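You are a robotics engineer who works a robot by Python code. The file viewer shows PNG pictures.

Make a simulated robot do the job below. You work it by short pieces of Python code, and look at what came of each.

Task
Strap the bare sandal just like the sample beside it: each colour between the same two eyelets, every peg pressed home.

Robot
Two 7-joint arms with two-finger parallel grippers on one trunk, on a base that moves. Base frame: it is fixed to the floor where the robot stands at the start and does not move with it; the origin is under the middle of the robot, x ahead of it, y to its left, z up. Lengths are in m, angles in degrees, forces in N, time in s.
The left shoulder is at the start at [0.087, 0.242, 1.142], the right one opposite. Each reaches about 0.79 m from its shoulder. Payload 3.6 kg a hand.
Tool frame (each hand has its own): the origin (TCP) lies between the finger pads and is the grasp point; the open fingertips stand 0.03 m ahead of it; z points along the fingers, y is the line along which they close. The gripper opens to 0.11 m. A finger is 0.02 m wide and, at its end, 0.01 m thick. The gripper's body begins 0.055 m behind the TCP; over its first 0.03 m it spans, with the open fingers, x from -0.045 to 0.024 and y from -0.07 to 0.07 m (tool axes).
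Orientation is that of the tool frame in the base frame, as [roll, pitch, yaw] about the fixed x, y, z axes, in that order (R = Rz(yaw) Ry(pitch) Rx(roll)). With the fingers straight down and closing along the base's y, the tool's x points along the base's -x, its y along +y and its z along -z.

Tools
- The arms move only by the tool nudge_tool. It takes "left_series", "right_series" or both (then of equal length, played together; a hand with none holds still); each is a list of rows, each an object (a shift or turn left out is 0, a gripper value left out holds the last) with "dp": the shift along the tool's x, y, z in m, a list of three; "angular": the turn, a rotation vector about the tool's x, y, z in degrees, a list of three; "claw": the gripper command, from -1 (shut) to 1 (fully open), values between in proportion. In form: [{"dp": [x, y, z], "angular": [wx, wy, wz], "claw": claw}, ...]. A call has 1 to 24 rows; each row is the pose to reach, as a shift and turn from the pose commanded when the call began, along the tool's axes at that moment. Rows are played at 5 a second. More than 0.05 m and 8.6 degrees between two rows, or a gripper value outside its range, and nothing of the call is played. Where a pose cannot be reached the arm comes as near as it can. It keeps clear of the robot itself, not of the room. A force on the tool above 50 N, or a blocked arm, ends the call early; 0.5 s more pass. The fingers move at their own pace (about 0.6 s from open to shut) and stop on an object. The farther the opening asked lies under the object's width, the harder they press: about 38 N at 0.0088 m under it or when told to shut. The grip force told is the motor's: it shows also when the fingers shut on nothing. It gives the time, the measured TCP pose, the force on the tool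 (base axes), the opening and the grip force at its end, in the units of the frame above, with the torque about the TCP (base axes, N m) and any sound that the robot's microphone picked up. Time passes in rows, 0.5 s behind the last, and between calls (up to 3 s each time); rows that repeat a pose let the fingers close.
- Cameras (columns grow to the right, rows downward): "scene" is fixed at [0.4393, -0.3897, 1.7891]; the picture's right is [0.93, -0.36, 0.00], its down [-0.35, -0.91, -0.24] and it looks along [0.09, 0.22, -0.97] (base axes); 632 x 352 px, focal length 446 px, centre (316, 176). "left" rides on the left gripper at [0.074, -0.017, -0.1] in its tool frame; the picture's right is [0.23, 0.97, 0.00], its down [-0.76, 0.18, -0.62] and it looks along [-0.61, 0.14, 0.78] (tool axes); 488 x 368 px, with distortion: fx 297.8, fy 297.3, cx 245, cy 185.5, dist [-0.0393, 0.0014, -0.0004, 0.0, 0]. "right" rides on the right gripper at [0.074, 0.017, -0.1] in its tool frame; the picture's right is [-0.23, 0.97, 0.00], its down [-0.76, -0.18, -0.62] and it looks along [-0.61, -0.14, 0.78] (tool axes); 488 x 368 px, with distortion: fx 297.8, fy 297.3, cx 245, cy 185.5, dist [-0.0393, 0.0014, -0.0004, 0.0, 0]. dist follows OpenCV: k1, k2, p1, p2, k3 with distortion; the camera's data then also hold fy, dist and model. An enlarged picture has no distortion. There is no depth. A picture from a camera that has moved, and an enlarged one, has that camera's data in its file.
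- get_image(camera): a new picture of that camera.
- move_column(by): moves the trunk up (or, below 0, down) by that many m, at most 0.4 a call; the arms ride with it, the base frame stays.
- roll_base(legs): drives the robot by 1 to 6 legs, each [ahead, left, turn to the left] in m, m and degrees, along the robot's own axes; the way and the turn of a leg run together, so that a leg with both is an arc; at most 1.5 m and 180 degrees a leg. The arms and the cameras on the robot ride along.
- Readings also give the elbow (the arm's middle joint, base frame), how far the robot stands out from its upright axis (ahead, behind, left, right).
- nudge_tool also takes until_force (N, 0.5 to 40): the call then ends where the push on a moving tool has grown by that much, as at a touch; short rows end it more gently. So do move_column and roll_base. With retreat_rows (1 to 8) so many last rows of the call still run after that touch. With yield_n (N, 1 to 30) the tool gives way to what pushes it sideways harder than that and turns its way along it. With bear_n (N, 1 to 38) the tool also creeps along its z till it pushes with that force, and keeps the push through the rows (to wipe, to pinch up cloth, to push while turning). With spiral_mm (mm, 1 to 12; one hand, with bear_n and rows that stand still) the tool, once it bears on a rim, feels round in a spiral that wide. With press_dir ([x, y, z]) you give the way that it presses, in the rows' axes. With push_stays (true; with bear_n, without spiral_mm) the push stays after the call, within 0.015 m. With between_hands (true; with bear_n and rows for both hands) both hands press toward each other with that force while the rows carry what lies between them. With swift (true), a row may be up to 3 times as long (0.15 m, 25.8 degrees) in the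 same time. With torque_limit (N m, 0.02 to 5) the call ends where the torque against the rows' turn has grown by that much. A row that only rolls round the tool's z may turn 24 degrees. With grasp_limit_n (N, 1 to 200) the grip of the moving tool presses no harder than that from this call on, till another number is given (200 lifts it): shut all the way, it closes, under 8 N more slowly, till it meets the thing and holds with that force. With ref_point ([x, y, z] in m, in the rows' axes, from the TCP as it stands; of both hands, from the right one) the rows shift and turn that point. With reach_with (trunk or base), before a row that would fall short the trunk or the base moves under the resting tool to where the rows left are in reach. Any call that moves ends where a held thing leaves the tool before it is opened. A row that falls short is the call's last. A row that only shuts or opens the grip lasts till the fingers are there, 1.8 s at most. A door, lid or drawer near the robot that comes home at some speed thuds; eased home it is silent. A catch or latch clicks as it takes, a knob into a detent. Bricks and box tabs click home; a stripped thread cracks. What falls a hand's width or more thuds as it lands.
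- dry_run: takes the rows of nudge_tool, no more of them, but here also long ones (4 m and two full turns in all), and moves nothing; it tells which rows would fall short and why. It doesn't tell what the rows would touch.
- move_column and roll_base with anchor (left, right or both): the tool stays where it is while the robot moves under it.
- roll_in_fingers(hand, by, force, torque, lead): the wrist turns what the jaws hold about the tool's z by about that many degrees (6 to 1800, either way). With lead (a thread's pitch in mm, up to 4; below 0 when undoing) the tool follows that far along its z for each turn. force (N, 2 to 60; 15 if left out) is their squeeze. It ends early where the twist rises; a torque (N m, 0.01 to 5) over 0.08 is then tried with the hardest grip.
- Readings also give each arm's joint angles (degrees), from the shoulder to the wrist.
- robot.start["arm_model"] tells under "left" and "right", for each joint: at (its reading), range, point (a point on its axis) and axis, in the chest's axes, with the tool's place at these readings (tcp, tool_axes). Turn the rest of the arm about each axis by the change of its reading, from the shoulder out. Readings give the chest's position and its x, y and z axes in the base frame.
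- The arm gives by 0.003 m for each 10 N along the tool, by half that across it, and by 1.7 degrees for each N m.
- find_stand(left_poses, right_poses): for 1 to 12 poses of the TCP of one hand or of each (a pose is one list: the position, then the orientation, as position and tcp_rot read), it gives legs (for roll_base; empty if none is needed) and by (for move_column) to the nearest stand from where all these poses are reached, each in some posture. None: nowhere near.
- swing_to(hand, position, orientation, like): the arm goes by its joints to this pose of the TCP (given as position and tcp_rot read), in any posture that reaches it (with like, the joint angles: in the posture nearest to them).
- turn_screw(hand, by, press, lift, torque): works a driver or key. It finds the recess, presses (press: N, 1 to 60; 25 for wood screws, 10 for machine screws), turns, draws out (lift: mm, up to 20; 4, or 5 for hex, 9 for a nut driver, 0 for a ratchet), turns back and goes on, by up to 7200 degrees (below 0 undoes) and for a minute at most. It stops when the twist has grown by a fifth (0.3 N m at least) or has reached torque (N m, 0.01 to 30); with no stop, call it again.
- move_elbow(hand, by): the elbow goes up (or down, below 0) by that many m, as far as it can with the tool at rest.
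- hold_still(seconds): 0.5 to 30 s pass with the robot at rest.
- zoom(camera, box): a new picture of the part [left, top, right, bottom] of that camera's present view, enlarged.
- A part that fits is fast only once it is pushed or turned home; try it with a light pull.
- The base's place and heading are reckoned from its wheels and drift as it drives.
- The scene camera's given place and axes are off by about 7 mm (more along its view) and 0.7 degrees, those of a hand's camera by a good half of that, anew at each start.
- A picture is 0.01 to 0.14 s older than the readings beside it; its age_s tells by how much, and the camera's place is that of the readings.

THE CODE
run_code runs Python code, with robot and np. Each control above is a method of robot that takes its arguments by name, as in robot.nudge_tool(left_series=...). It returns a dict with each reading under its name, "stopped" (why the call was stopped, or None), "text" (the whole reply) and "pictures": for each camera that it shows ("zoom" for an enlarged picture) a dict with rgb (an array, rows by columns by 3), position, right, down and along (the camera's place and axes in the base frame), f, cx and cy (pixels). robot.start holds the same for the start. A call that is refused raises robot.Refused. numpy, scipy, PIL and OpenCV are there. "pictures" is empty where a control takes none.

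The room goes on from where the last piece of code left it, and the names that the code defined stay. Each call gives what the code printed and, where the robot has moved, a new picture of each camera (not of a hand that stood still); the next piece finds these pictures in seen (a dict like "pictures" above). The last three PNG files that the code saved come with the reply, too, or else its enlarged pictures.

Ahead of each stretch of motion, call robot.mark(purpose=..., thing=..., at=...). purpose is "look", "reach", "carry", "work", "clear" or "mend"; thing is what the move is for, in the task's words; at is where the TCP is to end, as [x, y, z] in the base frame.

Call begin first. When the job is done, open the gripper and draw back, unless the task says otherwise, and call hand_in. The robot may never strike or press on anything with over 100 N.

Request:
begin()

```text
The code runs in /workdir/runs/start0.
t: 0.0
left_position: [0.3495, 0.0008, 1.1655]
left_tcp_rot: [-180.0, 0.1, -179.9]
left_ft_force: [0.2, -0.2, 0.4]
left_wrist_torque: [0.0, -0.02, -0.04]
left_width: 0.11
left_gripper_force: 0.1
left_joint angles: [136.9, 14.1, -86.6, 104.5, 163.9, -112.8, 129.3]
left_elbow: [0.3385, 0.2867, 1.3263]
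right_position: [0.3297, -0.2474, 1.1772]
right_tcp_rot: [180.0, 0.0, -180.0]
right_ft_force: [-0.7, 0.1, 0.2]
right_wrist_torque: [0.0, -0.02, -0.01]
right_width: 0.11
right_gripper_force: 0.0
right_joint angles: [131.8, 58.7, -75.7, 124.5, -110.0, 146.3, -163.0]
right_elbow: [0.2431, -0.4971, 1.2456]
trunk travel left (down, up): [-0.259, 0.505]
robot x, y, heading: [0.0025, -0.0027, -0.3]
stands out: [0.418, 0.27, 0.34, 0.561]
chest position: [0.0687, -0.0001, 1.1454]
chest axes: [[0.9822, 0.0, -0.1876], [0.0, 1.0, 0.0001], [0.1876, -0.0001, 0.9822]]
at 0 s; pictures: scene, right, left
```

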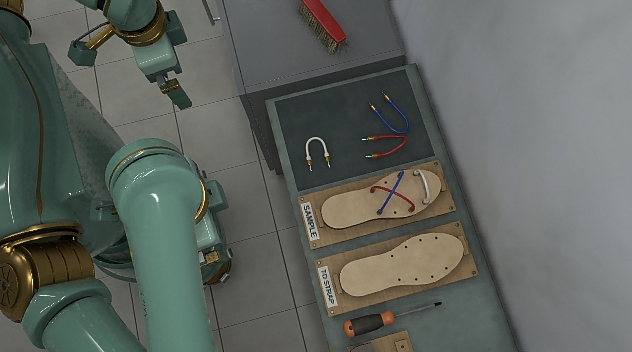

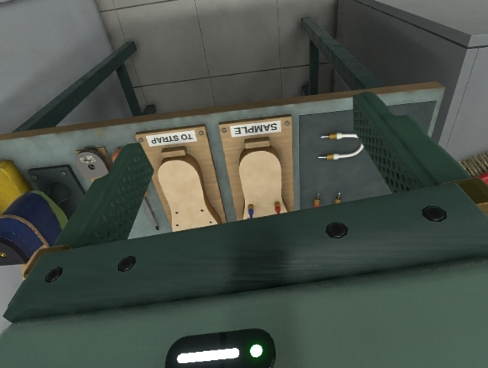

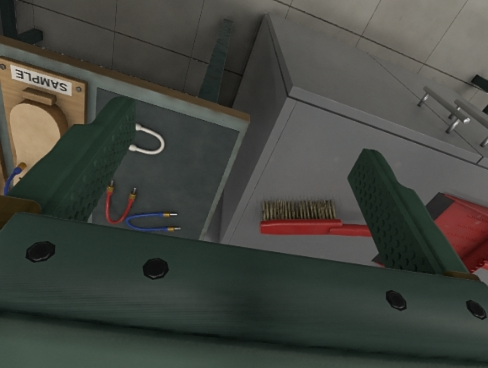

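```python
from PIL import Image
import cv2, pickle
print(robot.start.keys())
for k,v in robot.start['pictures'].items():
    print(k,{a:b for a,b in v.items() if a!='rgb'})
print(robot.start['arm_model'])
def save(p,name): Image.fromarray(p['rgb'].astype(np.uint8)).save(name)
z1=robot.zoom(camera='scene',box=[290,70,450,190])['pictures']['zoom']; save(z1,'z1.png')
z2=robot.zoom(camera='scene',box=[350,155,460,235])['pictures']['zoom']; save(z2,'z2.png')
z3=robot.zoom(camera='scene',box=[365,220,475,300])['pictures']['zoom']; save(z3,'z3.png')
for z in (z1,z2,z3): print(z['rgb'].shape,{a:b for a,b in z.items() if a!='rgb'})
```

```text
dict_keys(['stopped', 'text', 't', 'left_position', 'left_tcp_rot', 'left_ft_force', 'left_wrist_torque', 'left_width', 'left_gripper_force', 'left_joint angles', 'left_elbow', 'right_position', 'right_tcp_rot', 'right_ft_force', 'right_wrist_torque', 'right_width', 'right_gripper_force', 'right_joint angles', 'right_elbow', 'trunk travel left (down, up)', 'robot x, y, heading', 'stands out', 'chest position', 'chest axes', 'pictures', 'arm_model'])
scene {'position': array([ 0.4393, -0.3897,  1.7891]), 'right': array([ 0.9323, -0.3618,  0.    ]), 'down': array([-0.3512, -0.905 , -0.2403]), 'along': array([ 0.0869,  0.224 , -0.9707]), 'f': 445.9, 'cx': 316.0, 'cy': 176.0, 'age_s': 0.064}
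right {'position': array([ 0.2579, -0.2281,  1.276 ]), 'right': array([ 0.2263,  0.974 , -0.0011]), 'down': array([ 0.7623, -0.1765,  0.6228]), 'along': array([ 0.6064, -0.1418, -0.7824]), 'f': 297.8, 'cx': 245.0, 'cy': 185.5, 'fy': 297.3, 'dist': array([-0.0393,  0.0014, -0.0004,  0.    ,  0.    ]), 'model': 'radial', 'age_s': 0.032}
left {'position': array([ 0.2738, -0.0159,  1.2655]), 'right': array([-0.2277,  0.9737, -0.0012]), 'down': array([0.7614, 0.1788, 0.6231]), 'along': array([ 0.607 ,  0.141 , -0.7821]), 'f': 297.8, 'cx': 245.0, 'cy': 185.5, 'fy': 297.3, 'dist': array([-0.0393,  0.0014, -0.0004,  0.    ,  0.    ]), 'model': 'radial', 'age_s': 0.04}
{'left': {'at': [136.89, 14.14, -86.65, 104.48, 163.86, -112.79, 129.26], 'range': [[-66.0, 170.0], [-23.0, 147.0], [-147.0, 147.0], [2.0, 144.0], [-164.0, 164.0], [-164.0, 164.0], [-172.0, 172.0]], 'point': [[0.0194, 0.1738, 0.0002], [0.0194, 0.2419, 0.0001], [0.0814, 0.2647, 0.0664], [0.2296, 0.2899, 0.2275], [0.245, 0.1977, 0.2522], [0.236, 0.0022, 0.2589], [0.2464, 0.0021, 0.2049]], 'axis': [[0.0, -1.0, 0.0001], [-0.7304, 0.0001, 0.683], [-0.6623, -0.2444, -0.7083], [0.739, -0.0568, -0.6714], [0.0458, 0.9984, -0.0341], [-0.7536, 0.548, 0.3632], [-0.1891, 0.0019, 0.982]], 'slides': [False, False, False, False, False, False, False], 'tcp': [0.272, 0.0018, 0.0723], 'tool_axes': [[-0.982, -0.0014, -0.1891], [-0.001, 1.0, -0.0022], [0.1891, -0.0019, -0.982]]}, 'right': {'at': [131.76, 58.7, -75.72, 124.53, -109.98, 146.31, -163.03], 'range': [[-66.0, 170.0], [-23.0, 147.0], [-147.0, 147.0], [2.0, 144.0], [-164.0, 164.0], [-164.0, 164.0], [-172.0, 172.0]], 'point': [[0.0194, -0.1735, 0.0002], [0.0194, -0.2416, 0.0002], [0.0556, -0.3215, 0.0326], [0.1534, -0.4934, 0.1297], [0.1844, -0.4228, 0.188], [0.2145, -0.2467, 0.2682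], [0.2248, -0.2467, 0.2142]], 'axis': [[0.0, -1.0, 0.0001], [0.6663, -0.0001, -0.7456], [0.3874, -0.8544, 0.3463], [-0.8029, -0.1281, 0.5822], [0.1537, 0.8992, 0.4098], [-0.1543, 0.8282, -0.5388], [0.1877, -0.0001, -0.9822]], 'slides': [False, False, False, False, False, False, False], 'tcp': [0.2502, -0.2467, 0.0816], 'tool_axes': [[-0.9822, 0.0, -0.1877], [0.0, 1.0, -0.0001], [0.1877, -0.0001, -0.9822]]}}
(352, 632, 3) {'position': array([ 0.4393, -0.3897,  1.7891]), 'right': array([ 0.9323, -0.3618,  0.    ]), 'down': array([-0.3512, -0.905 , -0.2403]), 'along': array([ 0.0869,  0.224 , -0.9707]), 'f': 1308.0, 'cx': 157.6, 'cy': 310.9, 'age_s': 0.064}
(352, 632, 3) {'position': array([ 0.4393, -0.3897,  1.7891]), 'right': array([ 0.9323, -0.3618,  0.    ]), 'down': array([-0.3512, -0.905 , -0.2403]), 'along': array([ 0.0869,  0.224 , -0.9707]), 'f': 1962.0, 'cx': -75.6, 'cy': 92.4, 'age_s': 0.064}
(352, 632, 3) {'position': array([ 0.4393, -0.3897,  1.7891]), 'right': array([ 0.9323, -0.3618,  0.    ]), 'down': array([-0.3512, -0.905 , -0.2403]), 'along': array([ 0.0869,  0.224 , -0.9707]), 'f': 1962.0, 'cx': -141.6, 'cy': -193.6, 'age_s': 0.064}
at 0 s; pictures: z1.png, z2.png, z3.png
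```

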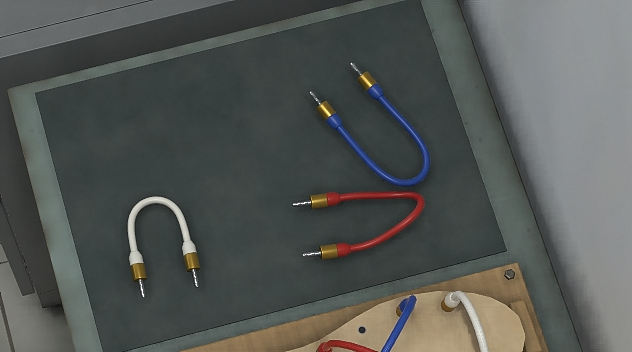

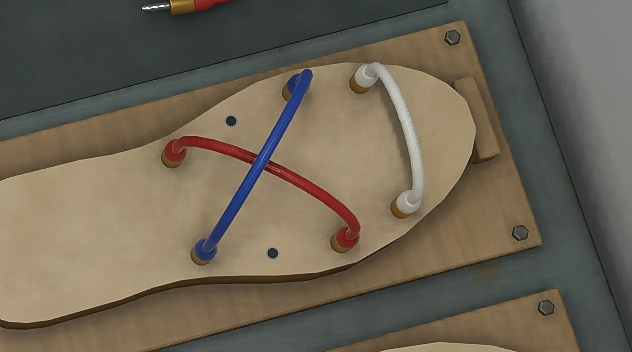

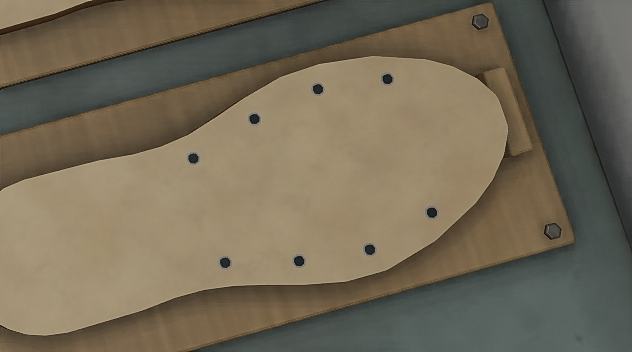

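```python
zr1=robot.zoom(camera='right',box=[130,115,310,245])['pictures']['zoom']; save(zr1,'z1.png')
zr2=robot.zoom(camera='right',box=[295,120,385,215])['pictures']['zoom']; save(zr2,'z2.png')
zl1=robot.zoom(camera='left',box=[80,110,220,245])['pictures']['zoom']; save(zl1,'z3.png')
for z in (zr1,zr2,zl1): print(z['rgb'].shape,{a:b for a,b in z.items() if a!='rgb'})
```

```text
(372, 488, 3) {'position': array([ 0.2579, -0.2281,  1.276 ]), 'right': array([ 0.2263,  0.974 , -0.0011]), 'down': array([ 0.7623, -0.1765,  0.6228]), 'along': array([ 0.6064, -0.1418, -0.7824]), 'f': 802.2, 'cx': 312.2, 'cy': 201.0, 'age_s': 0.032}
(372, 488, 3) {'position': array([ 0.2579, -0.2281,  1.276 ]), 'right': array([ 0.2263,  0.974 , -0.0011]), 'down': array([ 0.7623, -0.1765,  0.6228]), 'along': array([ 0.6064, -0.1418, -0.7824]), 'f': 1154.5, 'cx': -127.6, 'cy': 256.7, 'age_s': 0.032}
(372, 488, 3) {'position': array([ 0.2738, -0.0159,  1.2655]), 'right': array([-0.2277,  0.9737, -0.0012]), 'down': array([0.7614, 0.1788, 0.6231]), 'along': array([ 0.607 ,  0.141 , -0.7821]), 'f': 808.2, 'cx': 505.1, 'cy': 208.1, 'age_s': 0.04}
at 0 s; pictures: z1.png, z2.png, z3.png
```

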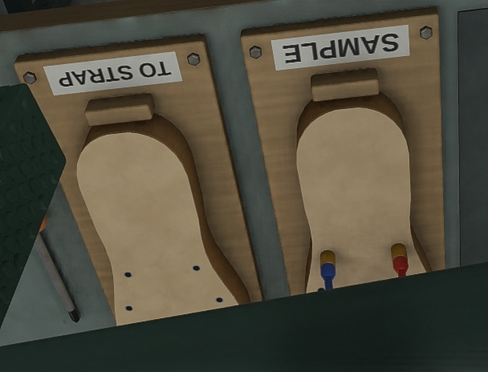

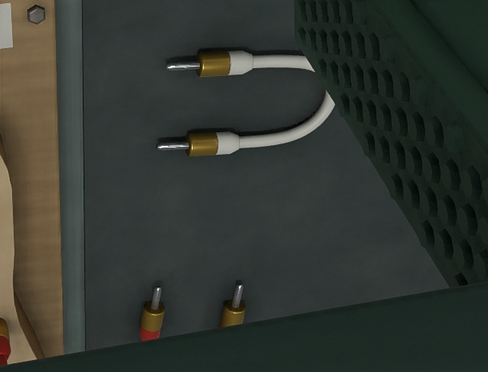

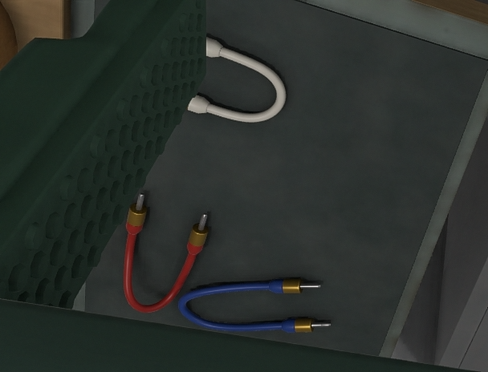

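```python
from scipy.spatial.transform import Rotation as Rot
np.set_printoptions(precision=4,suppress=True)
def ray(p,u,v):
    if 'dist' in p:
        K=np.array([[p['f'],0,p['cx']],[0,p['fy'],p['cy']],[0,0,1]])
        x,y=cv2.undistortPoints(np.array([[[u,v]]],float),K,np.array(p['dist'],float))[0,0]
    else:
        x=(u-p['cx'])/p['f']; y=(v-p['cy'])/p['f']
    d=p['along']+x*p['right']+y*p['down']
    return np.array(p['position']),d/np.linalg.norm(d)
def tri(*obs):
    A=np.zeros((3,3));b=np.zeros(3);rs=[]
    for p,u,v in obs:
        o,d=ray(p,u,v);M=np.eye(3)-np.outer(d,d);A+=M;b+=M@o;rs.append((o,M))
    X=np.linalg.solve(A,b)
    return X,[round(float(np.linalg.norm(M@(X-o))),4) for o,M in rs]
def onz(p,u,v,z):
    o,d=ray(p,u,v);return o+d*(z-o[2])/d[2]
def proj(p,X):
    d=np.array(X)-p['position'];x=d@p['right']/(d@p['along']);y=d@p['down']/(d@p['along'])
    if 'dist' in p:
        k=p['dist'];r2=x*x+y*y;s=1+k[0]*r2+k[1]*r2*r2
        x,y=x*s+2*k[2]*x*y,y*s+k[2]*(r2+2*y*y)
        return np.array([p['cx']+p['f']*x,p['cy']+p['fy']*y])
    return np.array([p['cx']+p['f']*x,p['cy']+p['f']*y])
print('L1',tri((z3,193,158),(zr1,196,268)))
print('R1',tri((z3,225,262.5),(zr1,128,274.5)))
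print('L2',tri((z3,254.5,119),(zr1,219.5,300)))
print('R2',tri((z3,299,261),(zr1,128.5,308)))
print('white tip a',tri((z1,143,297),(zr2,167,66)))
print('white tip b',tri((z1,196.5,287),(zr2,157,147)))
print('red tip a',tri((z1,293,205),(zr2,240,282),(zl1,206,212)))
print('red tip b',tri((z1,303,255.5),(zr2,159,284),(zl1,142,192)))
print('blue tip a',tri((z1,310,92),(zl1,322,285)))
print('blue tip b',tri((z1,351.5,63),(zl1,331,324)))
```

```text
L1 (array([ 0.6034, -0.3895,  0.8801]), [0.0001, 0.0001])
R1 (array([ 0.5986, -0.437 ,  0.8799]), [0.0006, 0.0006])
L2 (array([ 0.637 , -0.3835,  0.8794]), [0.0001, 0.0001])
R2 (array([ 0.63  , -0.4487,  0.8794]), [0.0004, 0.0004])
white tip a (array([ 0.5167, -0.1612,  0.8511]), [0.0017, 0.0017])
white tip b (array([ 0.5565, -0.1683,  0.8506]), [0.0017, 0.0017])
red tip a (array([ 0.6493, -0.1338,  0.8444]), [0.0021, 0.002, 0.0003])
red tip b (array([ 0.64  , -0.1735,  0.8465]), [0.0019, 0.0014, 0.0007])
blue tip a (array([ 0.6968, -0.0522,  0.8473]), [0.0001, 0.0001])
blue tip b (array([ 0.7361, -0.0418,  0.8473]), [0.0002, 0.0002])
at 0 s; pictures: none, as the robot has not moved
```

```python
zf1=robot.zoom(camera='left',box=[330,135,470,285])['pictures']['zoom']; save(zf1,'z1.png')
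zf2=robot.zoom(camera='right',box=[340,80,470,210])['pictures']['zoom']; save(zf2,'z2.png')
zs=robot.zoom(camera='scene',box=[355,88,420,164])['pictures']['zoom']; save(zs,'z3.png')
for z in (zf1,zf2,zs): print(z['rgb'].shape,{a:b for a,b in z.items() if a in('f','cx','cy')})
```

```text
(372, 488, 3) {'f': 718.1, 'cx': -131.4, 'cy': 124.8}
(372, 488, 3) {'f': 828.7, 'cx': -211.0, 'cy': 302.3}
(352, 632, 3) {'f': 2065.3, 'cx': -15.2, 'cy': 407.6}
at 0 s; pictures: z1.png, z2.png, z3.png
```

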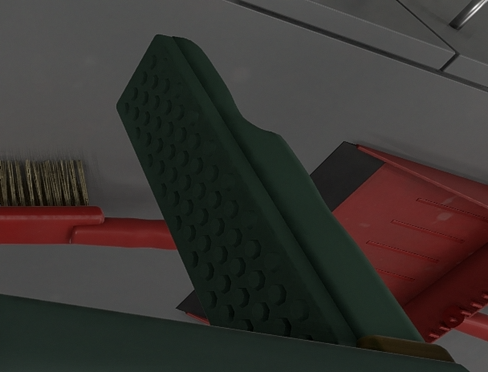

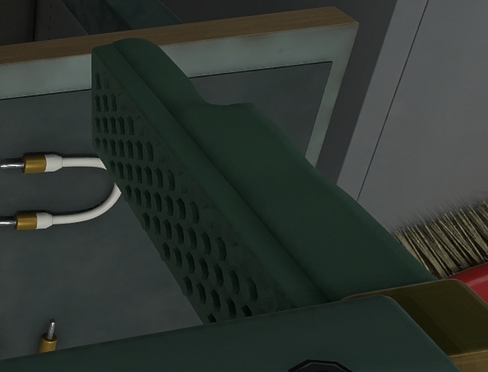

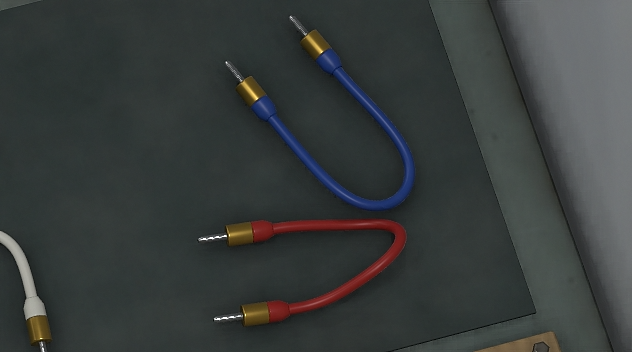

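```python
S=robot.start
def Rof(rpy): return Rot.from_euler('xyz',rpy,degrees=True).as_matrix()
def pose(r,h): return np.array(r[h+'_position']),Rof(r[h+'_tcp_rot'])
def on_tool_plane(p,u,v,P,R,ax,val):
    o,d=ray(p,u,v);o=R.T@(o-P);d=R.T@d
    return o+d*(val-o[ax])/d[ax]
PL,RL=pose(S,'left');PR,RR=pose(S,'right')
for uv in [(157,35),(116,105),(210,325),(335,340)]: print('L',uv,on_tool_plane(zf1,*uv,PL,RL,1,0.055))
for uv in [(92,48),(92,140),(203,322),(295,305)]: print('R',uv,on_tool_plane(zf2,*uv,PR,RR,1,0.055))
zp=0.849
pts={'redA':[(198,240),(228,235.5),(253,233),(274,230)],'redB':[(214,319.5),(243,315),(268,312.5),(290,309)],
'blueA':[(226,62),(243,81),(258,99),(272,117)],'blueB':[(291,16),(308,35),(323,53),(337,71)]}
for k,v in pts.items():
    X=np.array([onz(zs,*q,zp) for q in v]);print(k,X[1],np.linalg.norm(np.diff(X,axis=0),axis=1),np.degrees(np.arctan2(*(X[0]-X[3])[1::-1])))
pw={'whiteA':[(143,297),(140,279),(137.5,263),(135,250)],'whiteB':[(196.5,287),(193,269),(190,253),(187,240)]}
for k,v in pw.items():
    X=np.array([onz(z1,*q,zp) for q in v]);print(k,X[1],np.linalg.norm(np.diff(X,axis=0),axis=1),np.degrees(np.arctan2(*(X[0]-X[3])[1::-1])))
E={'L1':(193,158),'L2':(254.5,119),'L3':(318,89),'L4':(387.5,79),'R1':(225,262.5),'R2':(299,261),'R3':(370,249.5),'R4':(432,212.5)}
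E0={k:onz(z3,*v,0.880) for k,v in E.items()}
for k in E0: print(k,E0[k])
Es={'L1':(171,158),'L2':(231,121),'L3':(294,92),'L4':(360,83),'R1':(202,255),'R2':(273,253),'R3':(342,242),'R4':(402,208)}
for k,v in Es.items(): print('sample',k,onz(z2,*v,0.880)-E0[k])
def plen(p,uv,z): X=np.array([onz(p,*q,z) for q in uv]);return np.linalg.norm(np.diff(X,axis=0),axis=1).sum()
print('red',plen(zs,[(274,230),(320,224),(370,223),(395,227),(402,240),(385,260),(340,291),(290,309)],zp))
print('blue',plen(zs,[(272,117),(300,155),(340,192),(370,205),(398,199),(410,175),(400,145),(370,105),(337,71)],zp))
print('white',plen(z1,[(135,250),(131,228),(136,208),(153,199),(172,205),(183,222),(187,240)],zp))
sc=S['pictures']['scene']
for uv in [(266,100),(416,64),(331,350),(513,350)]: print('table',onz(sc,*uv,0.842))
```

```text
L (157, 35) [0.0165 0.055  0.021 ]
L (116, 105) [-0.0015  0.055   0.0216]
L (210, 325) [-0.0024  0.055  -0.0332]
L (335, 340) [ 0.016   0.055  -0.0484]
R (92, 48) [0.0113 0.055  0.0307]
R (92, 140) [-0.0056  0.055   0.031 ]
R (203, 322) [-0.0055  0.055  -0.0183]
R (295, 305) [ 0.0128  0.055  -0.0372]
redA [ 0.6627 -0.1357  0.849 ] [0.0146 0.0121 0.0102] 166.63932241210142
redB [ 0.654  -0.1749  0.849 ] [0.014  0.012  0.0106] 166.945028667644
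blueA [ 0.7003 -0.0653  0.849 ] [0.0128 0.0117 0.0114] 105.66624630420327
blueB [ 0.7395 -0.0545  0.849 ] [0.0129 0.0118 0.0115] 105.22229651378694
whiteA [ 0.5201 -0.1452  0.849 ] [0.014  0.0125 0.0103] -101.7020199639234
whiteB [ 0.5597 -0.1523  0.849 ] [0.0141 0.0126 0.0104] -100.5524997466133
L1 [ 0.6034 -0.3896  0.88  ]
L2 [ 0.6368 -0.3836  0.88  ]
L3 [ 0.6696 -0.3817  0.88  ]
L4 [ 0.7014 -0.3891  0.88  ]
R1 [ 0.5982 -0.4375  0.88  ]
R2 [ 0.6296 -0.449   0.88  ]
R3 [ 0.6616 -0.456   0.88  ]
R4 [ 0.6948 -0.4513  0.88  ]
sample L1 [0.0146 0.1376 0.    ]
sample L2 [0.0148 0.1379 0.    ]
sample L3 [0.0156 0.1381 0.    ]
sample L4 [0.015  0.1382 0.    ]
sample R1 [0.0152 0.1376 0.    ]
sample R2 [0.0151 0.1379 0.    ]
sample R3 [0.0153 0.138  0.    ]
sample R4 [0.0151 0.1378 0.    ]
red 0.1315570215401252
blue 0.1574789910201962
white 0.09382150916603405
table [0.4823 0.0369 0.842 ]
table [ 0.839  -0.0046  0.842 ]
table [ 0.4226 -0.5154  0.842 ]
table [ 0.7612 -0.6468  0.842 ]
at 0 s; pictures: none, as the robot has not moved
```

```python
zl2=robot.zoom(camera='left',box=[98,175,186,240])['pictures']['zoom']
Image.fromarray(zl2['rgb'].astype(np.uint8)).resize((976,744),Image.LANCZOS).save('z1.png')
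zw=robot.zoom(camera='scene',box=[330,0,560,130])['pictures']['zoom']; save(zw,'z2.png')
zg=robot.zoom(camera='scene',box=[50,0,240,120])['pictures']['zoom']; save(zg,'z3.png')
print('red apex',tri((zs,402,236),(zl1,143,310)))
print('blue apex',tri((zs,398,199),(zl1,181,305)))
print('white apex',tri((z1,153,199),(zl1,282,95)))
```

```text
red apex (array([ 0.7346, -0.1708,  0.8642]), [0.0013, 0.0013])
blue apex (array([ 0.7455, -0.1497,  0.8455]), [0.0027, 0.0027])
white apex (array([ 0.5513, -0.0892,  0.8404]), [0.0022, 0.0022])
at 0 s; pictures: z1.png, z2.png, z3.png
```

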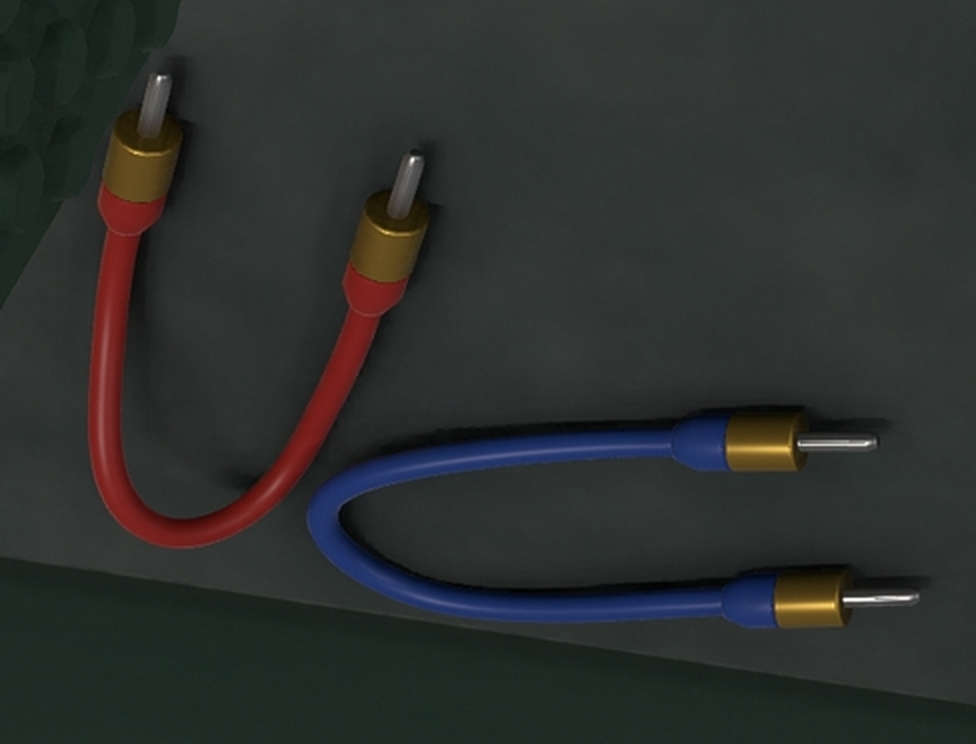

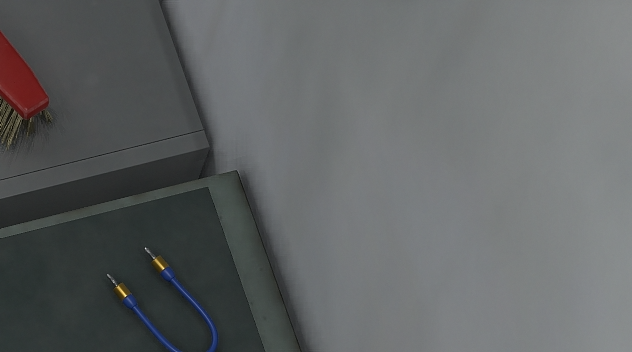

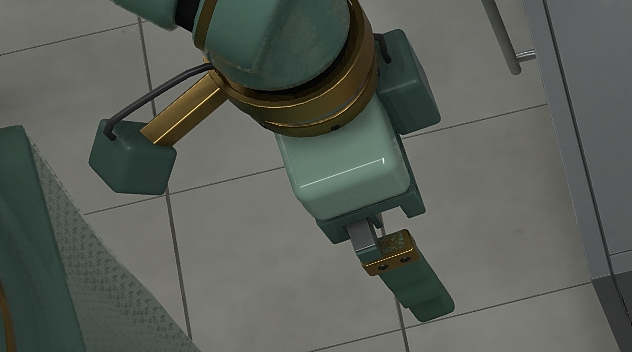

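```python
pr=S['pictures']['right'];pl=S['pictures']['left']
def big(p,name,k=2,gain=1.0):
    a=np.clip(p['rgb'].astype(float)*gain,0,255).astype(np.uint8)
    Image.fromarray(a).resize((int(a.shape[1]*k),int(a.shape[0]*k)),Image.LANCZOS).save(name)
big(pr,'z1.png',2,1.5);big(pl,'z2.png',2,1.5);big(sc,'z3.png',2,1.3)
print('cab corner',tri((sc,243,93),(pl,287,95)))
print('cab corner r',tri((sc,243,93),(pr,478,42),(pl,287,95)))
print('leg R foot',onz(pr,131,45,0),'leg L foot',onz(pr,305,20,0),onz(pl,228,22,0))
for uv in [(100,10),(112,45),(128,95),(0,0),(340,0)]: print(uv,onz(pr,*uv,0))
```

```text
cab corner (array([0.4384, 0.0924, 0.7991]), [0.0009, 0.0009])
cab corner r (array([0.438 , 0.0931, 0.7977]), [0.0012, 0.0013, 0.0011])
leg R foot [ 0.4387 -0.7424  0.    ] leg L foot [ 0.5083 -0.0518  0.    ] [ 0.4942 -0.0324  0.    ]
(100, 10) [ 0.2944 -0.8018  0.    ]
(112, 45) [ 0.4202 -0.8175  0.    ]
(128, 95) [ 0.6282 -0.8494  0.    ]
(0, 0) [ 0.1665 -1.157   0.    ]
(340, 0) [0.4692 0.0828 0.    ]
at 0 s; pictures: z1.png, z2.png, z3.png
```

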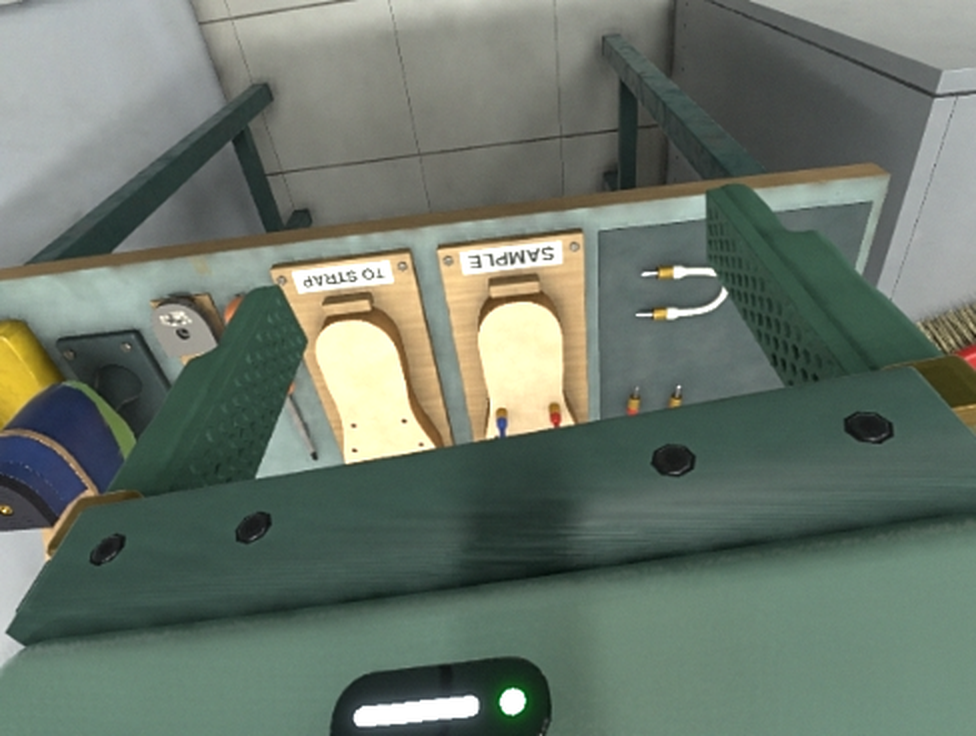

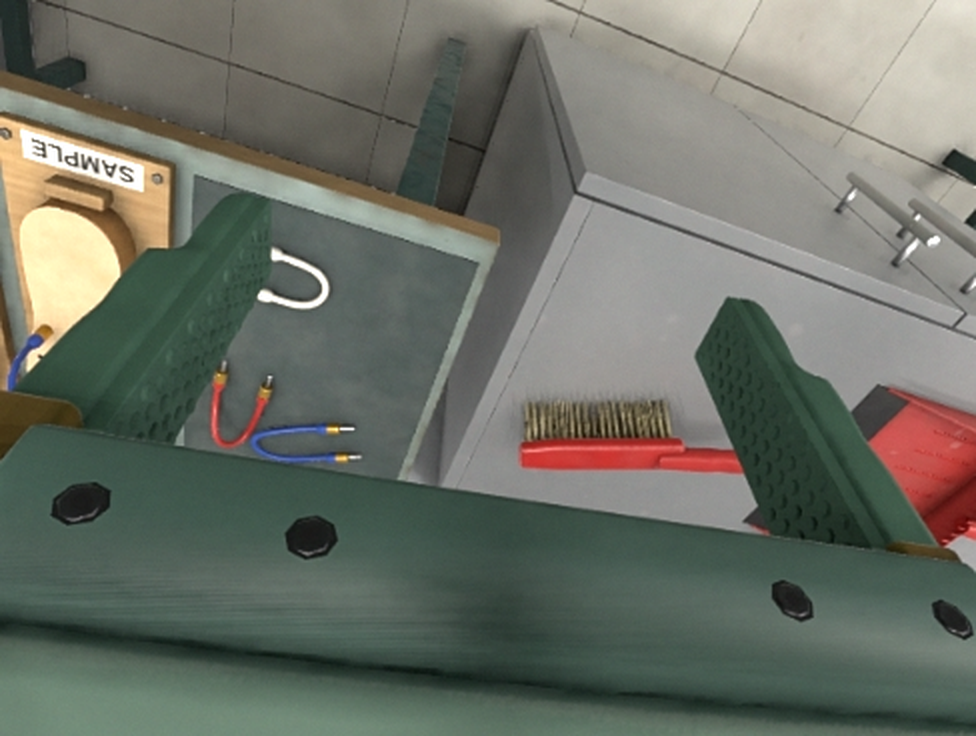

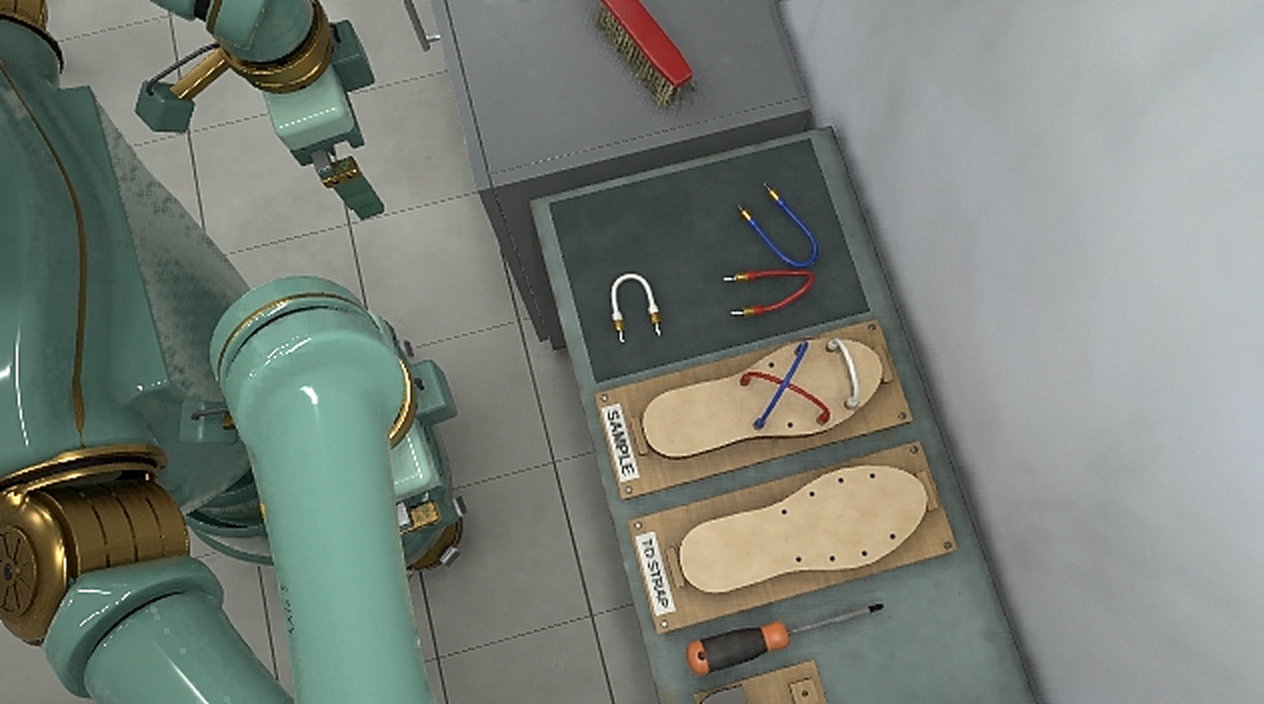

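```python
Z=np.array([0,0,1.0])
def az(d): return np.array([np.cos(np.radians(d)),np.sin(np.radians(d)),0])
def mk(x,z): return np.column_stack([x,np.cross(z,x),z])
def Rpick(hd,a):
    s,c=np.sin(np.radians(a)),np.cos(np.radians(a));h=az(hd);return mk(s*h+c*Z,c*h-s*Z)
def Rins(gd,a):
    s,c=np.sin(np.radians(a)),np.cos(np.radians(a));g=az(gd);return mk(-s*Z+c*g,-c*Z-s*g)
def Ftool(a,c1=0.001,nl=-0.0047):
    s,c=np.sin(np.radians(a)),np.cos(np.radians(a))
    A=np.array([[s,c],[c,-s]]);b=np.array([0.01*s+0.03*c+c1,-0.01*c-0.03*s-nl])
    f=np.linalg.solve(A,b);return np.array([f[0],0,f[1]])
def rpy(R): return Rot.from_matrix(R).as_euler('xyz',degrees=True)
def pl6(P,R): return [float(x) for x in list(P)+list(rpy(R))]
def at(F,R,ft): return np.array(F)-R@ft,R
poses={
'wpick':at([0.5597,-0.1523,0.849],Rpick(-101,45),Ftool(45)),
'R4':at(E0['R4'],Rins(174,45),Ftool(45)),
'L4':at(E0['L4'],Rins(174,45),Ftool(45)),
'rpick':at([0.654,-0.1749,0.849],Rpick(167,65),Ftool(65)),
'R3':at(E0['R3'],Rins(-110,65),Ftool(65)),
'L1':at(E0['L1'],Rins(-150,45),Ftool(45)),
'bpick':at([0.7003,-0.0653,0.849],Rpick(105.5,50),Ftool(50)),
'R1':at(E0['R1'],Rins(170,50),Ftool(50)),
'L3':at(E0['L3'],Rins(170,35),Ftool(35))}
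for k,(P,R) in poses.items():
    r=robot.find_stand(right_poses=[pl6(P,R)]);print(k,P,'wrist',P-0.19*R[:,2],r['text'][:200].replace('\n',' | '))
r=robot.find_stand(right_poses=[pl6(*v) for v in poses.values()]);print(r['text'])
r=robot.find_stand(left_poses=[pl6(*v) for v in poses.values()]);print(r['text'])
print(Ftool(45),Ftool(65))
print([onz(zw,*uv,0.798) for uv in [(160,0),(204,130)]],[onz(zw,*uv,0.843) for uv in [(238,171),(300,350)]])
```

```text
wpick [ 0.5653 -0.1236  0.8726] wrist [0.5909 0.0083 1.0069] legs: [[0.075, 0.075, 0.0]] | by: 0.0
R4 [ 0.6713 -0.4488  0.9093] wrist [ 0.5377 -0.4347  1.0436] legs: [] | by: -0.1
L4 [ 0.678  -0.3866  0.9093] wrist [ 0.5444 -0.3726  1.0436] legs: [] | by: 0.0
rpick [ 0.6762 -0.18    0.8757] wrist [ 0.7544 -0.1981  1.0479] legs: [[0.15, 0.0, 0.0]] | by: -0.1
R3 [ 0.6525 -0.4811  0.9027] wrist [ 0.5936 -0.6429  0.983 ] legs: [[0.075, -0.075, 0.0]] | by: -0.2
L1 [ 0.5829 -0.4014  0.9093] wrist [ 0.4666 -0.4686  1.0436] legs: [] | by: 0.0
bpick [ 0.7078 -0.0922  0.8737] wrist [ 0.7404 -0.2099  1.0193] legs: [[0.15, 0.0, 0.0]] | by: -0.1
R1 [ 0.5739 -0.4332  0.9079] wrist [ 0.4306 -0.4079  1.0301] legs: [] | by: 0.0
L3 [ 0.6492 -0.3781  0.9113] wrist [ 0.5419 -0.3591  1.0669] legs: [] | by: 0.0
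legs: [[0.15, 0.0, 0.0], [0.0, 0.0, 15.0]]
by: -0.2
legs: [[0.15, -0.3, 0.0], [0.0, 0.0, -30.0]]
by: -0.2
[0.004  0.     0.0374] [0.0093 0.     0.0338]
[array([0.8634, 0.2025, 0.798 ]), array([0.847 , 0.0639, 0.798 ])] [array([ 0.8399, -0.0031,  0.843 ]), array([ 0.8206, -0.1705,  0.843 ])]
at 0 s; pictures: scene
```

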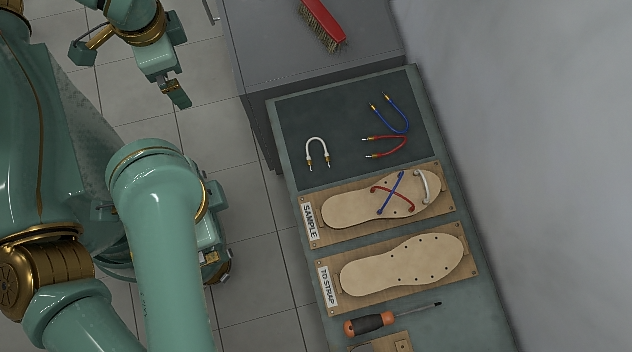

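```python
from scipy.optimize import least_squares
AM=S['arm_model']
def fk(h,q,chP,chR):
    m=AM[h];R=np.eye(3);t=np.zeros(3);pts=[]
    for i in range(7):
        a=np.array(m['axis'][i]);a/=np.linalg.norm(a);p=np.array(m['point'][i])
        pts.append(chP+chR@(R@p+t))
        Ri=Rot.from_rotvec(a*np.radians(q[i]-m['at'][i])).as_matrix()
        t=R@(p-Ri@p)+t;R=R@Ri
    return chP+chR@(R@np.array(m['tcp'])+t),chR@R@np.array(m['tool_axes']).T,pts
chP0=np.array(S['chest position']);chR0=np.array(S['chest axes']).T
P,R,pts=fk('right',AM['right']['at'],chP0,chR0);print(P,R,pts[3])
def ik(h,P,R,q0,chP,chR,w=2e-4):
    rg=np.array(AM[h]['range']);q0=np.clip(np.array(q0,float),rg[:,0]+1.01,rg[:,1]-1.01)
    def f(q):
        p,r,_=fk(h,q,chP,chR)
        return np.r_[(p-P)*10,Rot.from_matrix(Rot.from_matrix(r).as_matrix()@R.T).as_rotvec(),w*np.radians(q-q0)*10]
    s=least_squares(f,q0,bounds=(rg[:,0]+1,rg[:,1]-1),max_nfev=60)
    return s.x,np.linalg.norm(s.fun[:3])/10,np.degrees(np.linalg.norm(s.fun[3:6]))
from scipy.spatial.transform import Slerp
def follow(h,q,A,B,chP,chR,n=6):
    sl=Slerp([0,1],Rot.from_matrix([A[1],B[1]]));worst=(0,0)
    for t in np.linspace(0,1,n+1)[1:]:
        q,e,a=ik(h,A[0]*(1-t)+B[0]*t,sl(t).as_matrix(),q,chP,chR);worst=(max(worst[0],e),max(worst[1],a))
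    return q,worst
for d in ([0.15,0,0],[0.15,0,-0.08]):
    d=np.array(d);q=np.array(AM['right']['at']);A=(PR+d,RR);print(d)
    for k,B in poses.items():
        q,wv=follow('right',q,A,B,chP0+d,chR0);A=B
        print(k,q.round(0),np.round(wv,3),fk('right',q,chP0+d,chR0)[2][3])
```

```text
[ 0.3298 -0.2468  1.1786] [[-0.9999 -0.      0.0001]
 [ 0.      1.     -0.    ]
 [-0.0001  0.     -0.9999]] [ 0.2437 -0.4935  1.244 ]
[0.15 0.   0.  ]
wpick [ 133.  -15. -146.  112.  -93.   71. -171.] [ 0.011 24.066] [ 0.5034 -0.1469  1.2783]
R4 [ 132.   84. -143.  116. -151.   45. -128.] [ 0.005 11.018] [ 0.2939 -0.5498  1.149 ]
L4 [ 127.   74. -140.  121. -161.   53. -113.] [0. 0.] [ 0.3406 -0.5365  1.1675]
rpick [ 108.   24. -123.   69.  -81.   97. -163.] [0. 0.] [ 0.5329 -0.3446  1.163 ]
R3 [ 109.   66. -146.   55. -139.  -95.  -96.] [ 0.018 35.609] [ 0.3819 -0.5198  1.1372]
L1 [   5.  114.  -34.  123. -163.   -3. -107.] [ 0.012 18.807] [ 0.2737 -0.5338  1.2493]
bpick [ -65.  146.   40.   93. -163.  -30.   63.] [ 0.023 20.659] [ 0.5041 -0.4005  1.1864]
R1 [ 142.  115. -146.  135. -163.   61. -148.] [ 0.009 19.95 ] [ 0.166  -0.531   1.0457]
L3 [ 133.   73. -142.  124. -148.   62. -120.] [0.001 2.619] [ 0.3416 -0.5348  1.18  ]
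[ 0.15  0.   -0.08]
wpick [ 146.  -11. -141.  119.  -90.   73. -171.] [ 0.014 30.035] [ 0.4657 -0.1635  1.2621]
R4 [ 151.   88. -145.  119. -139.   59. -147.] [ 0.008 17.01 ] [ 0.2746 -0.5527  1.0689]
L4 [ 146.   76. -144.  124. -146.   61. -128.] [0. 0.] [ 0.318  -0.5409  1.1086]
rpick [ 119.   24. -126.   72.  -78.  104. -165.] [0. 0.] [ 0.523 -0.348  1.136]
R3 [ -43.  122.   -2.   63. -120. -100.  -97.] [ 0.014 28.202] [ 0.3899 -0.5054  1.1358]
L1 [  -2.  143.  -35.  127. -102.  -29. -137.] [0. 0.] [ 0.3155 -0.4429  1.2891]
bpick [ -61.  146.   44.   87. -163.  -50.   81.] [ 0.012 18.791] [ 0.5006 -0.3992  1.1273]
R1 [  36.  114.  -46.  141. -163.   46. -104.] [ 0.008 21.494] [ 0.2101 -0.5352  1.1678]
L3 [  48.   72.  -29.  126. -156.  102. -160.] [0.    0.001] [ 0.3244 -0.5342  0.9907]
at 0 s; pictures: none, as the robot has not moved
```

```python
def rv(a,t):
    a=np.asarray(a);K=np.array([[0,-a[2],a[1]],[a[2],0,-a[0]],[-a[1],a[0],0]]);return np.eye(3)+np.sin(t)*K+(1-np.cos(t))*K@K
def pk1(w,p,q):
    p=p-w*(w@p);q=q-w*(w@q);return np.arctan2(w@np.cross(p,q),p@q)
def three(w1,w2,w3,R):
    p=w3;q=R@w3;d=w1@w2;al=(d*(w2@p)-w1@q)/(d*d-1);be=(d*(w1@q)-w2@p)/(d*d-1);c=np.cross(w1,w2)
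    g2=(1-al*al-be*be-2*al*be*d)/(c@c)
    if g2<0: return []
    out=[]
    for s in(1,-1):
        z=al*w1+be*w2+s*np.sqrt(g2)*c;t2=pk1(w2,p,z);t1=pk1(w1,z,q)
        M=(rv(w1,t1)@rv(w2,t2)).T@R;u=np.cross(w3,w2);out.append((t1,t2,pk1(w3,u,M@u)))
    return out
def wrap(a): return (a+180)%360-180
def sols(h,P,R,chP,chR,step=10,marg=3):
    m=AM[h];W=[np.array(a)/np.linalg.norm(a) for a in m['axis']];pt=[np.array(p) for p in m['point']];q0=np.array(m['at']);rg=np.array(m['range'])
    T0=Rot.from_matrix(np.array(m['tool_axes']).T).as_matrix();chR=Rot.from_matrix(chR).as_matrix()
    Rt=chR.T@R@T0.T;Pt=chR.T@(P-chP);w=Pt+Rt@(pt[5]-np.array(m['tcp']));s=pt[1];D=np.linalg.norm(w-s)
    qs=np.radians(np.linspace(rg[3,0]+8,rg[3,1],60)-q0[3])
    key='el'+h
    if key not in globals(): globals()[key]=np.array([np.linalg.norm(pt[3]+rv(W[3],t)@(pt[5]-pt[3])-s) for t in qs])
    ds=globals()[key];i0=ds.argmax()
    if D>ds[i0] or D<ds[-1]: return []
    t4=np.interp(D,ds[i0:][::-1],qs[i0:][::-1]);R4=rv(W[3],t4);v=pt[3]+R4@(pt[5]-pt[3])-s;v/=np.linalg.norm(v);u=(w-s)/D
    ax=np.cross(v,u);R0=rv(ax/np.linalg.norm(ax),np.arctan2(np.linalg.norm(ax),v@u));out=[]
    for psi in np.radians(np.arange(0,360,step)):
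        Rs=rv(u,psi)@R0
        for a in three(W[0],W[1],W[2],Rs):
            qa=wrap(q0[:3]+np.degrees(a))
            if (qa<rg[:3,0]+marg).any() or (qa>rg[:3,1]-marg).any(): continue
            for b in three(W[4],W[5],W[6],(Rs@R4).T@Rt):
                qb=wrap(q0[4:]+np.degrees(b))
                if (qb<rg[4:,0]+marg).any() or (qb>rg[4:,1]-marg).any(): continue
                out.append((np.r_[qa,q0[3]+np.degrees(t4),qb],chP+chR@(s+Rs@(pt[3]-s))))
    return out
d=np.array([0.15,0,0])
for k,(P,R) in poses.items():
    print(k)
    for q,e in sols('right',P,R,chP0+d,chR0,step=20): print('   ',q.round(0),e.round(2))
```

```text
3 -0.35  0.86]
    [  32.    5.   36.  116.   53. -118.   14.] [ 0.37 -0.28  0.86]
    [ 32.   5.  36. 116. 154. 118. 114.] [ 0.37 -0.28  0.86]
    [  43.   -8.   48.  116.   43. -121.   -2.] [ 0.42 -0.22  0.89]
    [ 43.  -8.  48. 116. 140. 121.  95.] [ 0.42 -0.22  0.89]
    [  56.  -17.   62.  116.   30. -119.  -20.] [ 0.47 -0.18  0.94]
    [ 56. -17.  62. 116. 129. 119.  79.] [ 0.47 -0.18  0.94]
    [107. -18. 115. 116. -12. -88. -82.] [ 0.54 -0.17  1.16]
    [107. -18. 115. 116. 116.  88.  46.] [ 0.54 -0.17  1.16]
    [ 121.   -9.  130.  116.  -22.  -74. -102.] [ 0.54 -0.21  1.23]
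    [121.  -9. 130. 116. 117.  74.  37.] [ 0.54 -0.21  1.23]
    [ 132.    3.  143.  116.  -28.  -60. -122.] [ 0.52 -0.27  1.28]
    [132.   3. 143. 116. 120.  60.  26.] [ 0.52 -0.27  1.28]
    [-27. 133. -10. 116.   3. -28. 147.] [ 0.39 -0.47  1.29]
    [-24. 116.  -0. 116.  31. -31. 107.] [ 0.34 -0.52  1.24]
    [-33. 100.  19. 116.  49. -42.  81.] [ 0.3  -0.55  1.17]
    [ -33.  100.   19.  116. -152.   42. -120.] [ 0.3  -0.55  1.17]
    [ 24.  82. -26. 116.  58. -56.  65.] [ 0.28 -0.55  1.09]
    [  24.   82.  -26.  116. -151.   56. -144.] [ 0.28 -0.55  1.09]
L4
    [ 27.  68. -24. 121.  57. -75.  71.] [ 0.3  -0.53  1.03]
    [ 19.  52.  -6. 121.  58. -88.  60.] [ 0.29 -0.48  0.95]
    [  19.   35.    5.  121.   58. -100.   49.] [ 0.3  -0.42  0.89]
    [  22.   18.   15.  121.   54. -109.   37.] [ 0.32 -0.35  0.86]
    [  28.    3.   25.  121.   48. -116.   23.] [ 0.35 -0.27  0.85]
    [ 28.   3.  25. 121. 151. 116. 126.] [ 0.35 -0.27  0.85]
    [  36.  -12.   36.  121.   39. -118.    6.] [ 0.39 -0.2   0.87]
    [ 36. -12.  36. 121. 139. 118. 106.] [ 0.39 -0.2   0.87]
    [-32. 142.  -4. 121.  11. -37. 154.] [ 0.43 -0.43  1.3 ]
    [-33. 125.   8. 121.  30. -41. 123.] [ 0.39 -0.49  1.25]
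    [-45. 109.  30. 121.  44. -50. 100.] [ 0.35 -0.53  1.19]
    [ 75.  79. -81. 121.  52. -62.  84.] [ 0.32 -0.54  1.11]
rpick
    [  79.   27.  -69.   69.  141. -138.  108.] [ 0.51 -0.36  1.05]
    [ 113.   20. -135.   69.  -69.   91. -165.] [ 0.54 -0.33  1.19]
    [ 103.   26. -114.   69.  153. -103.   82.] [ 0.53 -0.35  1.14]
    [ 103.   26. -114.   69.  -91.  103. -163.] [ 0.53 -0.35  1.14]
    [  91.   28.  -92.   69.  145. -118.   94.] [ 0.52 -0.36  1.09]
    [  91.   28.  -92.   69. -115.  118. -166.] [ 0.52 -0.36  1.09]
R3
    [  38.   57.   -8.   55.  157. -116.  -53.] [ 0.34 -0.5   1.  ]
    [  38.   57.   -8.   55. -101.  116.   49.] [ 0.34 -0.5   1.  ]
    [  38.   48.   10.   55.  148. -130.  -42.] [ 0.36 -0.48  0.97]
    [  38.   48.   10.   55. -126.  130.   44.] [ 0.36 -0.48  0.97]
    [  42.   40.   25.   55.  144. -149.  -28.] [ 0.38 -0.45  0.96]
    [  42.   40.   25.   55. -157.  149.   31.] [ 0.38 -0.45  0.96]
    [  99.   27.  127.   55.  -10. -157.  -80.] [ 0.51 -0.4   1.12]
    [ 99.  27. 127.  55.  35. 157. -35.] [ 0.51 -0.4   1.12]
    [ 107.   33.  142.   55.  -45. -135.  -97.] [ 0.49 -0.43  1.15]
    [107.  33. 142.  55.  34. 135. -19.] [ 0.49 -0.43  1.15]
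    [  89.   71. -110.   55. -158.  -94.  -87.] [ 0.36 -0.53  1.11]
    [  89.   71. -110.   55.  -35.   94.   37.] [ 0.36 -0.53  1.11]
    [ 61.  71. -65.  55. -56.  98.  45.] [ 0.34 -0.53  1.07]
    [ 44.  65. -31.  55. -77. 105.  49.] [ 0.34 -0.52  1.03]
L1
    [-20.  59.  30. 123.  96. -67.   1.] [ 0.18 -0.52  1.  ]
    [ -20.   59.   30.  123. -120.   67.  144.] [ 0.18 -0.52  1.  ]
    [ -6.  45.  30. 123.  98. -89.   3.] [ 0.2  -0.47  0.93]
    [  -6.   45.   30.  123. -134.   89.  131.] [ 0.2  -0.47  0.93]
    [   5.   30.   34.  123.  101. -111.    7.] [ 0.23 -0.41  0.88]
    [   5.   30.   34.  123. -152.  111.  114.] [ 0.23 -0.41  0.88]
    [  16.   17.   40.  123.  106. -136.   13.] [ 0.29 -0.35  0.85]
    [  92.  -14.  103.  123.   26. -160.  -65.] [ 0.54 -0.19  1.09]
    [ 92. -14. 103. 123.  65. 160. -26.] [ 0.54 -0.19  1.09]
    [ 108.   -9.  116.  123.  -11. -129. -101.] [ 0.55 -0.22  1.17]
    [108.  -9. 116. 123.  76. 129. -14.] [ 0.55 -0.22  1.17]
    [ 123.    1.  128.  123.  -33. -105. -123.] [ 0.53 -0.27  1.24]
    [123.   1. 128. 123.  80. 105.  -9.] [ 0.53 -0.27  1.24]
    [ 135.   12.  137.  123.  -50.  -83. -139.] [ 0.5  -0.33  1.29]
    [135.  12. 137. 123.  83.  83.  -6.] [ 0.5  -0.33  1.29]
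    [ -23.  140.  -31.  123.  -76.  -40. -160.] [ 0.39 -0.45  1.32]
    [-23. 140. -31. 123.  84.  40.  -1.] [ 0.39 -0.45  1.32]
    [ -10.  126.  -30.  123.  -90.  -18. -166.] [ 0.32 -0.5   1.29]
    [-10. 126. -30. 123.  81.  18.   5.] [ 0.32 -0.5   1.29]
    [  9. 111. -36. 123. 132.  -4. -43.] [ 0.26 -0.54  1.24]
    [  9. 111. -36. 123. -50.   4. 136.] [ 0.26 -0.54  1.24]
    [ 61. 101. -76. 123.  97. -24.  -6.] [ 0.22 -0.55  1.17]
    [ 61. 101. -76. 123. -95.  24. 162.] [ 0.22 -0.55  1.17]
    [-46.  73.  43. 123.  96. -45.  -2.] [ 0.19 -0.55  1.09]
    [ -46.   73.   43.  123. -108.   45.  154.] [ 0.19 -0.55  1.09]
    [ 134.  107. -137.  123.   96.  -45.   -2.] [ 0.19 -0.55  1.09]
    [ 134.  107. -137.  123. -108.   45.  154.] [ 0.19 -0.55  1.09]
bpick
    [ 75.  29. -68.  73. 130. -91. 136.] [ 0.5  -0.37  1.03]
    [  75.   29.  -68.   73. -103.   91.  -98.] [ 0.5  -0.37  1.03]
    [  64.   23.  -47.   73.  121. -107.  144.] [ 0.49 -0.34  0.98]
    [  64.   23.  -47.   73. -126.  107. -104.] [ 0.49 -0.34  0.98]
    [  57.   14.  -28.   73.  115. -125.  151.] [ 0.48 -0.3   0.95]
    [  57.   14.  -28.   73. -152.  125. -116.] [ 0.48 -0.3   0.95]
    [  53.    3.  -11.   73.  111. -144.  159.] [ 0.47 -0.25  0.93]
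    [ 111.   22. -135.   73.  -30.   58. -115.] [ 0.53 -0.34  1.17]
    [ 101.   29. -114.   73.  159.  -65.  112.] [ 0.52 -0.37  1.13]
    [ 101.   29. -114.   73.  -56.   65. -103.] [ 0.52 -0.37  1.13]
    [ 88.  31. -91.  73. 142. -76. 125.] [ 0.51 -0.38  1.08]
    [ 88.  31. -91.  73. -80.  76. -97.] [ 0.51 -0.38  1.08]
R1
    [-30.  60.  29. 136.  47. -67.  65.] [ 0.16 -0.52  1.02]
    [-17.  44.  27. 136.  54. -79.  51.] [ 0.16 -0.47  0.94]
    [ -6.  29.  29. 136.  59. -92.  38.] [ 0.18 -0.4   0.88]
    [   4.   13.   35.  136.   61. -104.   27.] [ 0.23 -0.33  0.84]
    [  15.   -1.   42.  136.   60. -116.   16.] [ 0.28 -0.26  0.83]
    [  28.  -13.   53.  136.   57. -125.    3.] [ 0.35 -0.2   0.85]
    [ 28. -13.  53. 136. 150. 125.  95.] [ 0.35 -0.2   0.85]
    [ 102.  -20.  117.  136.   13. -112.  -80.] [ 0.54 -0.16  1.13]
    [102. -20. 117. 136. 119. 112.  26.] [ 0.54 -0.16  1.13]
    [ 117.  -10.  130.  136.    2. -100. -103.] [ 0.54 -0.21  1.21]
    [117. -10. 130. 136. 120. 100.  15.] [ 0.54 -0.21  1.21]
    [ 130.    3.  140.  136.   -6.  -88. -125.] [ 0.52 -0.28  1.27]
    [130.   3. 140. 136. 122.  88.   3.] [ 0.52 -0.28  1.27]
    [-19. 131. -27. 136.  -4. -54. 164.] [ 0.36 -0.49  1.3 ]
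    [-19. 131. -27. 136. 147.  54. -45.] [ 0.36 -0.49  1.3 ]
    [ -3. 115. -31. 136.   8. -49. 135.] [ 0.29 -0.53  1.25]
    [ 38. 102. -61. 136.  23. -50. 108.] [ 0.23 -0.55  1.18]
    [-59.  75.  47. 136.  37. -57.  84.] [ 0.19 -0.55  1.1 ]
    [ 121.  105. -133.  136.   37.  -57.   84.] [ 0.19 -0.55  1.1 ]
L3
    [ 34.  70. -28. 124.  71. -90.  80.] [ 0.31 -0.53  1.04]
    [  23.   53.   -8.  124.   72. -106.   73.] [ 0.31 -0.49  0.96]
    [  22.   36.    3.  124.   71. -121.   66.] [ 0.31 -0.43  0.9 ]
    [  24.   19.   13.  124.   66. -133.   56.] [ 0.33 -0.35  0.87]
    [ 24.  19.  13. 124. 149. 133. 139.] [ 0.33 -0.35  0.87]
    [  30.    3.   22.  124.   57. -139.   42.] [ 0.36 -0.27  0.86]
    [ 30.   3.  22. 124. 131. 139. 116.] [ 0.36 -0.27  0.86]
    [  38.  -12.   33.  124.   41. -137.   21.] [ 0.4  -0.19  0.88]
    [ 38. -12.  33. 124. 118. 137.  98.] [ 0.4  -0.19  0.88]
    [-29. 128.   7. 124.  53. -42. 112.] [ 0.38 -0.49  1.27]
    [ -29.  128.    7.  124. -149.   42.  -90.] [ 0.38 -0.49  1.27]
    [-38. 112.  26. 124.  63. -57.  97.] [ 0.35 -0.53  1.21]
    [ -38.  112.   26.  124. -147.   57. -113.] [ 0.35 -0.53  1.21]
    [ 90.  79. -94. 124.  68. -73.  87.] [ 0.32 -0.54  1.12]
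    [  90.   79.  -94.  124. -152.   73. -133.] [ 0.32 -0.54  1.12]
at 0 s; pictures: none, as the robot has not moved
```

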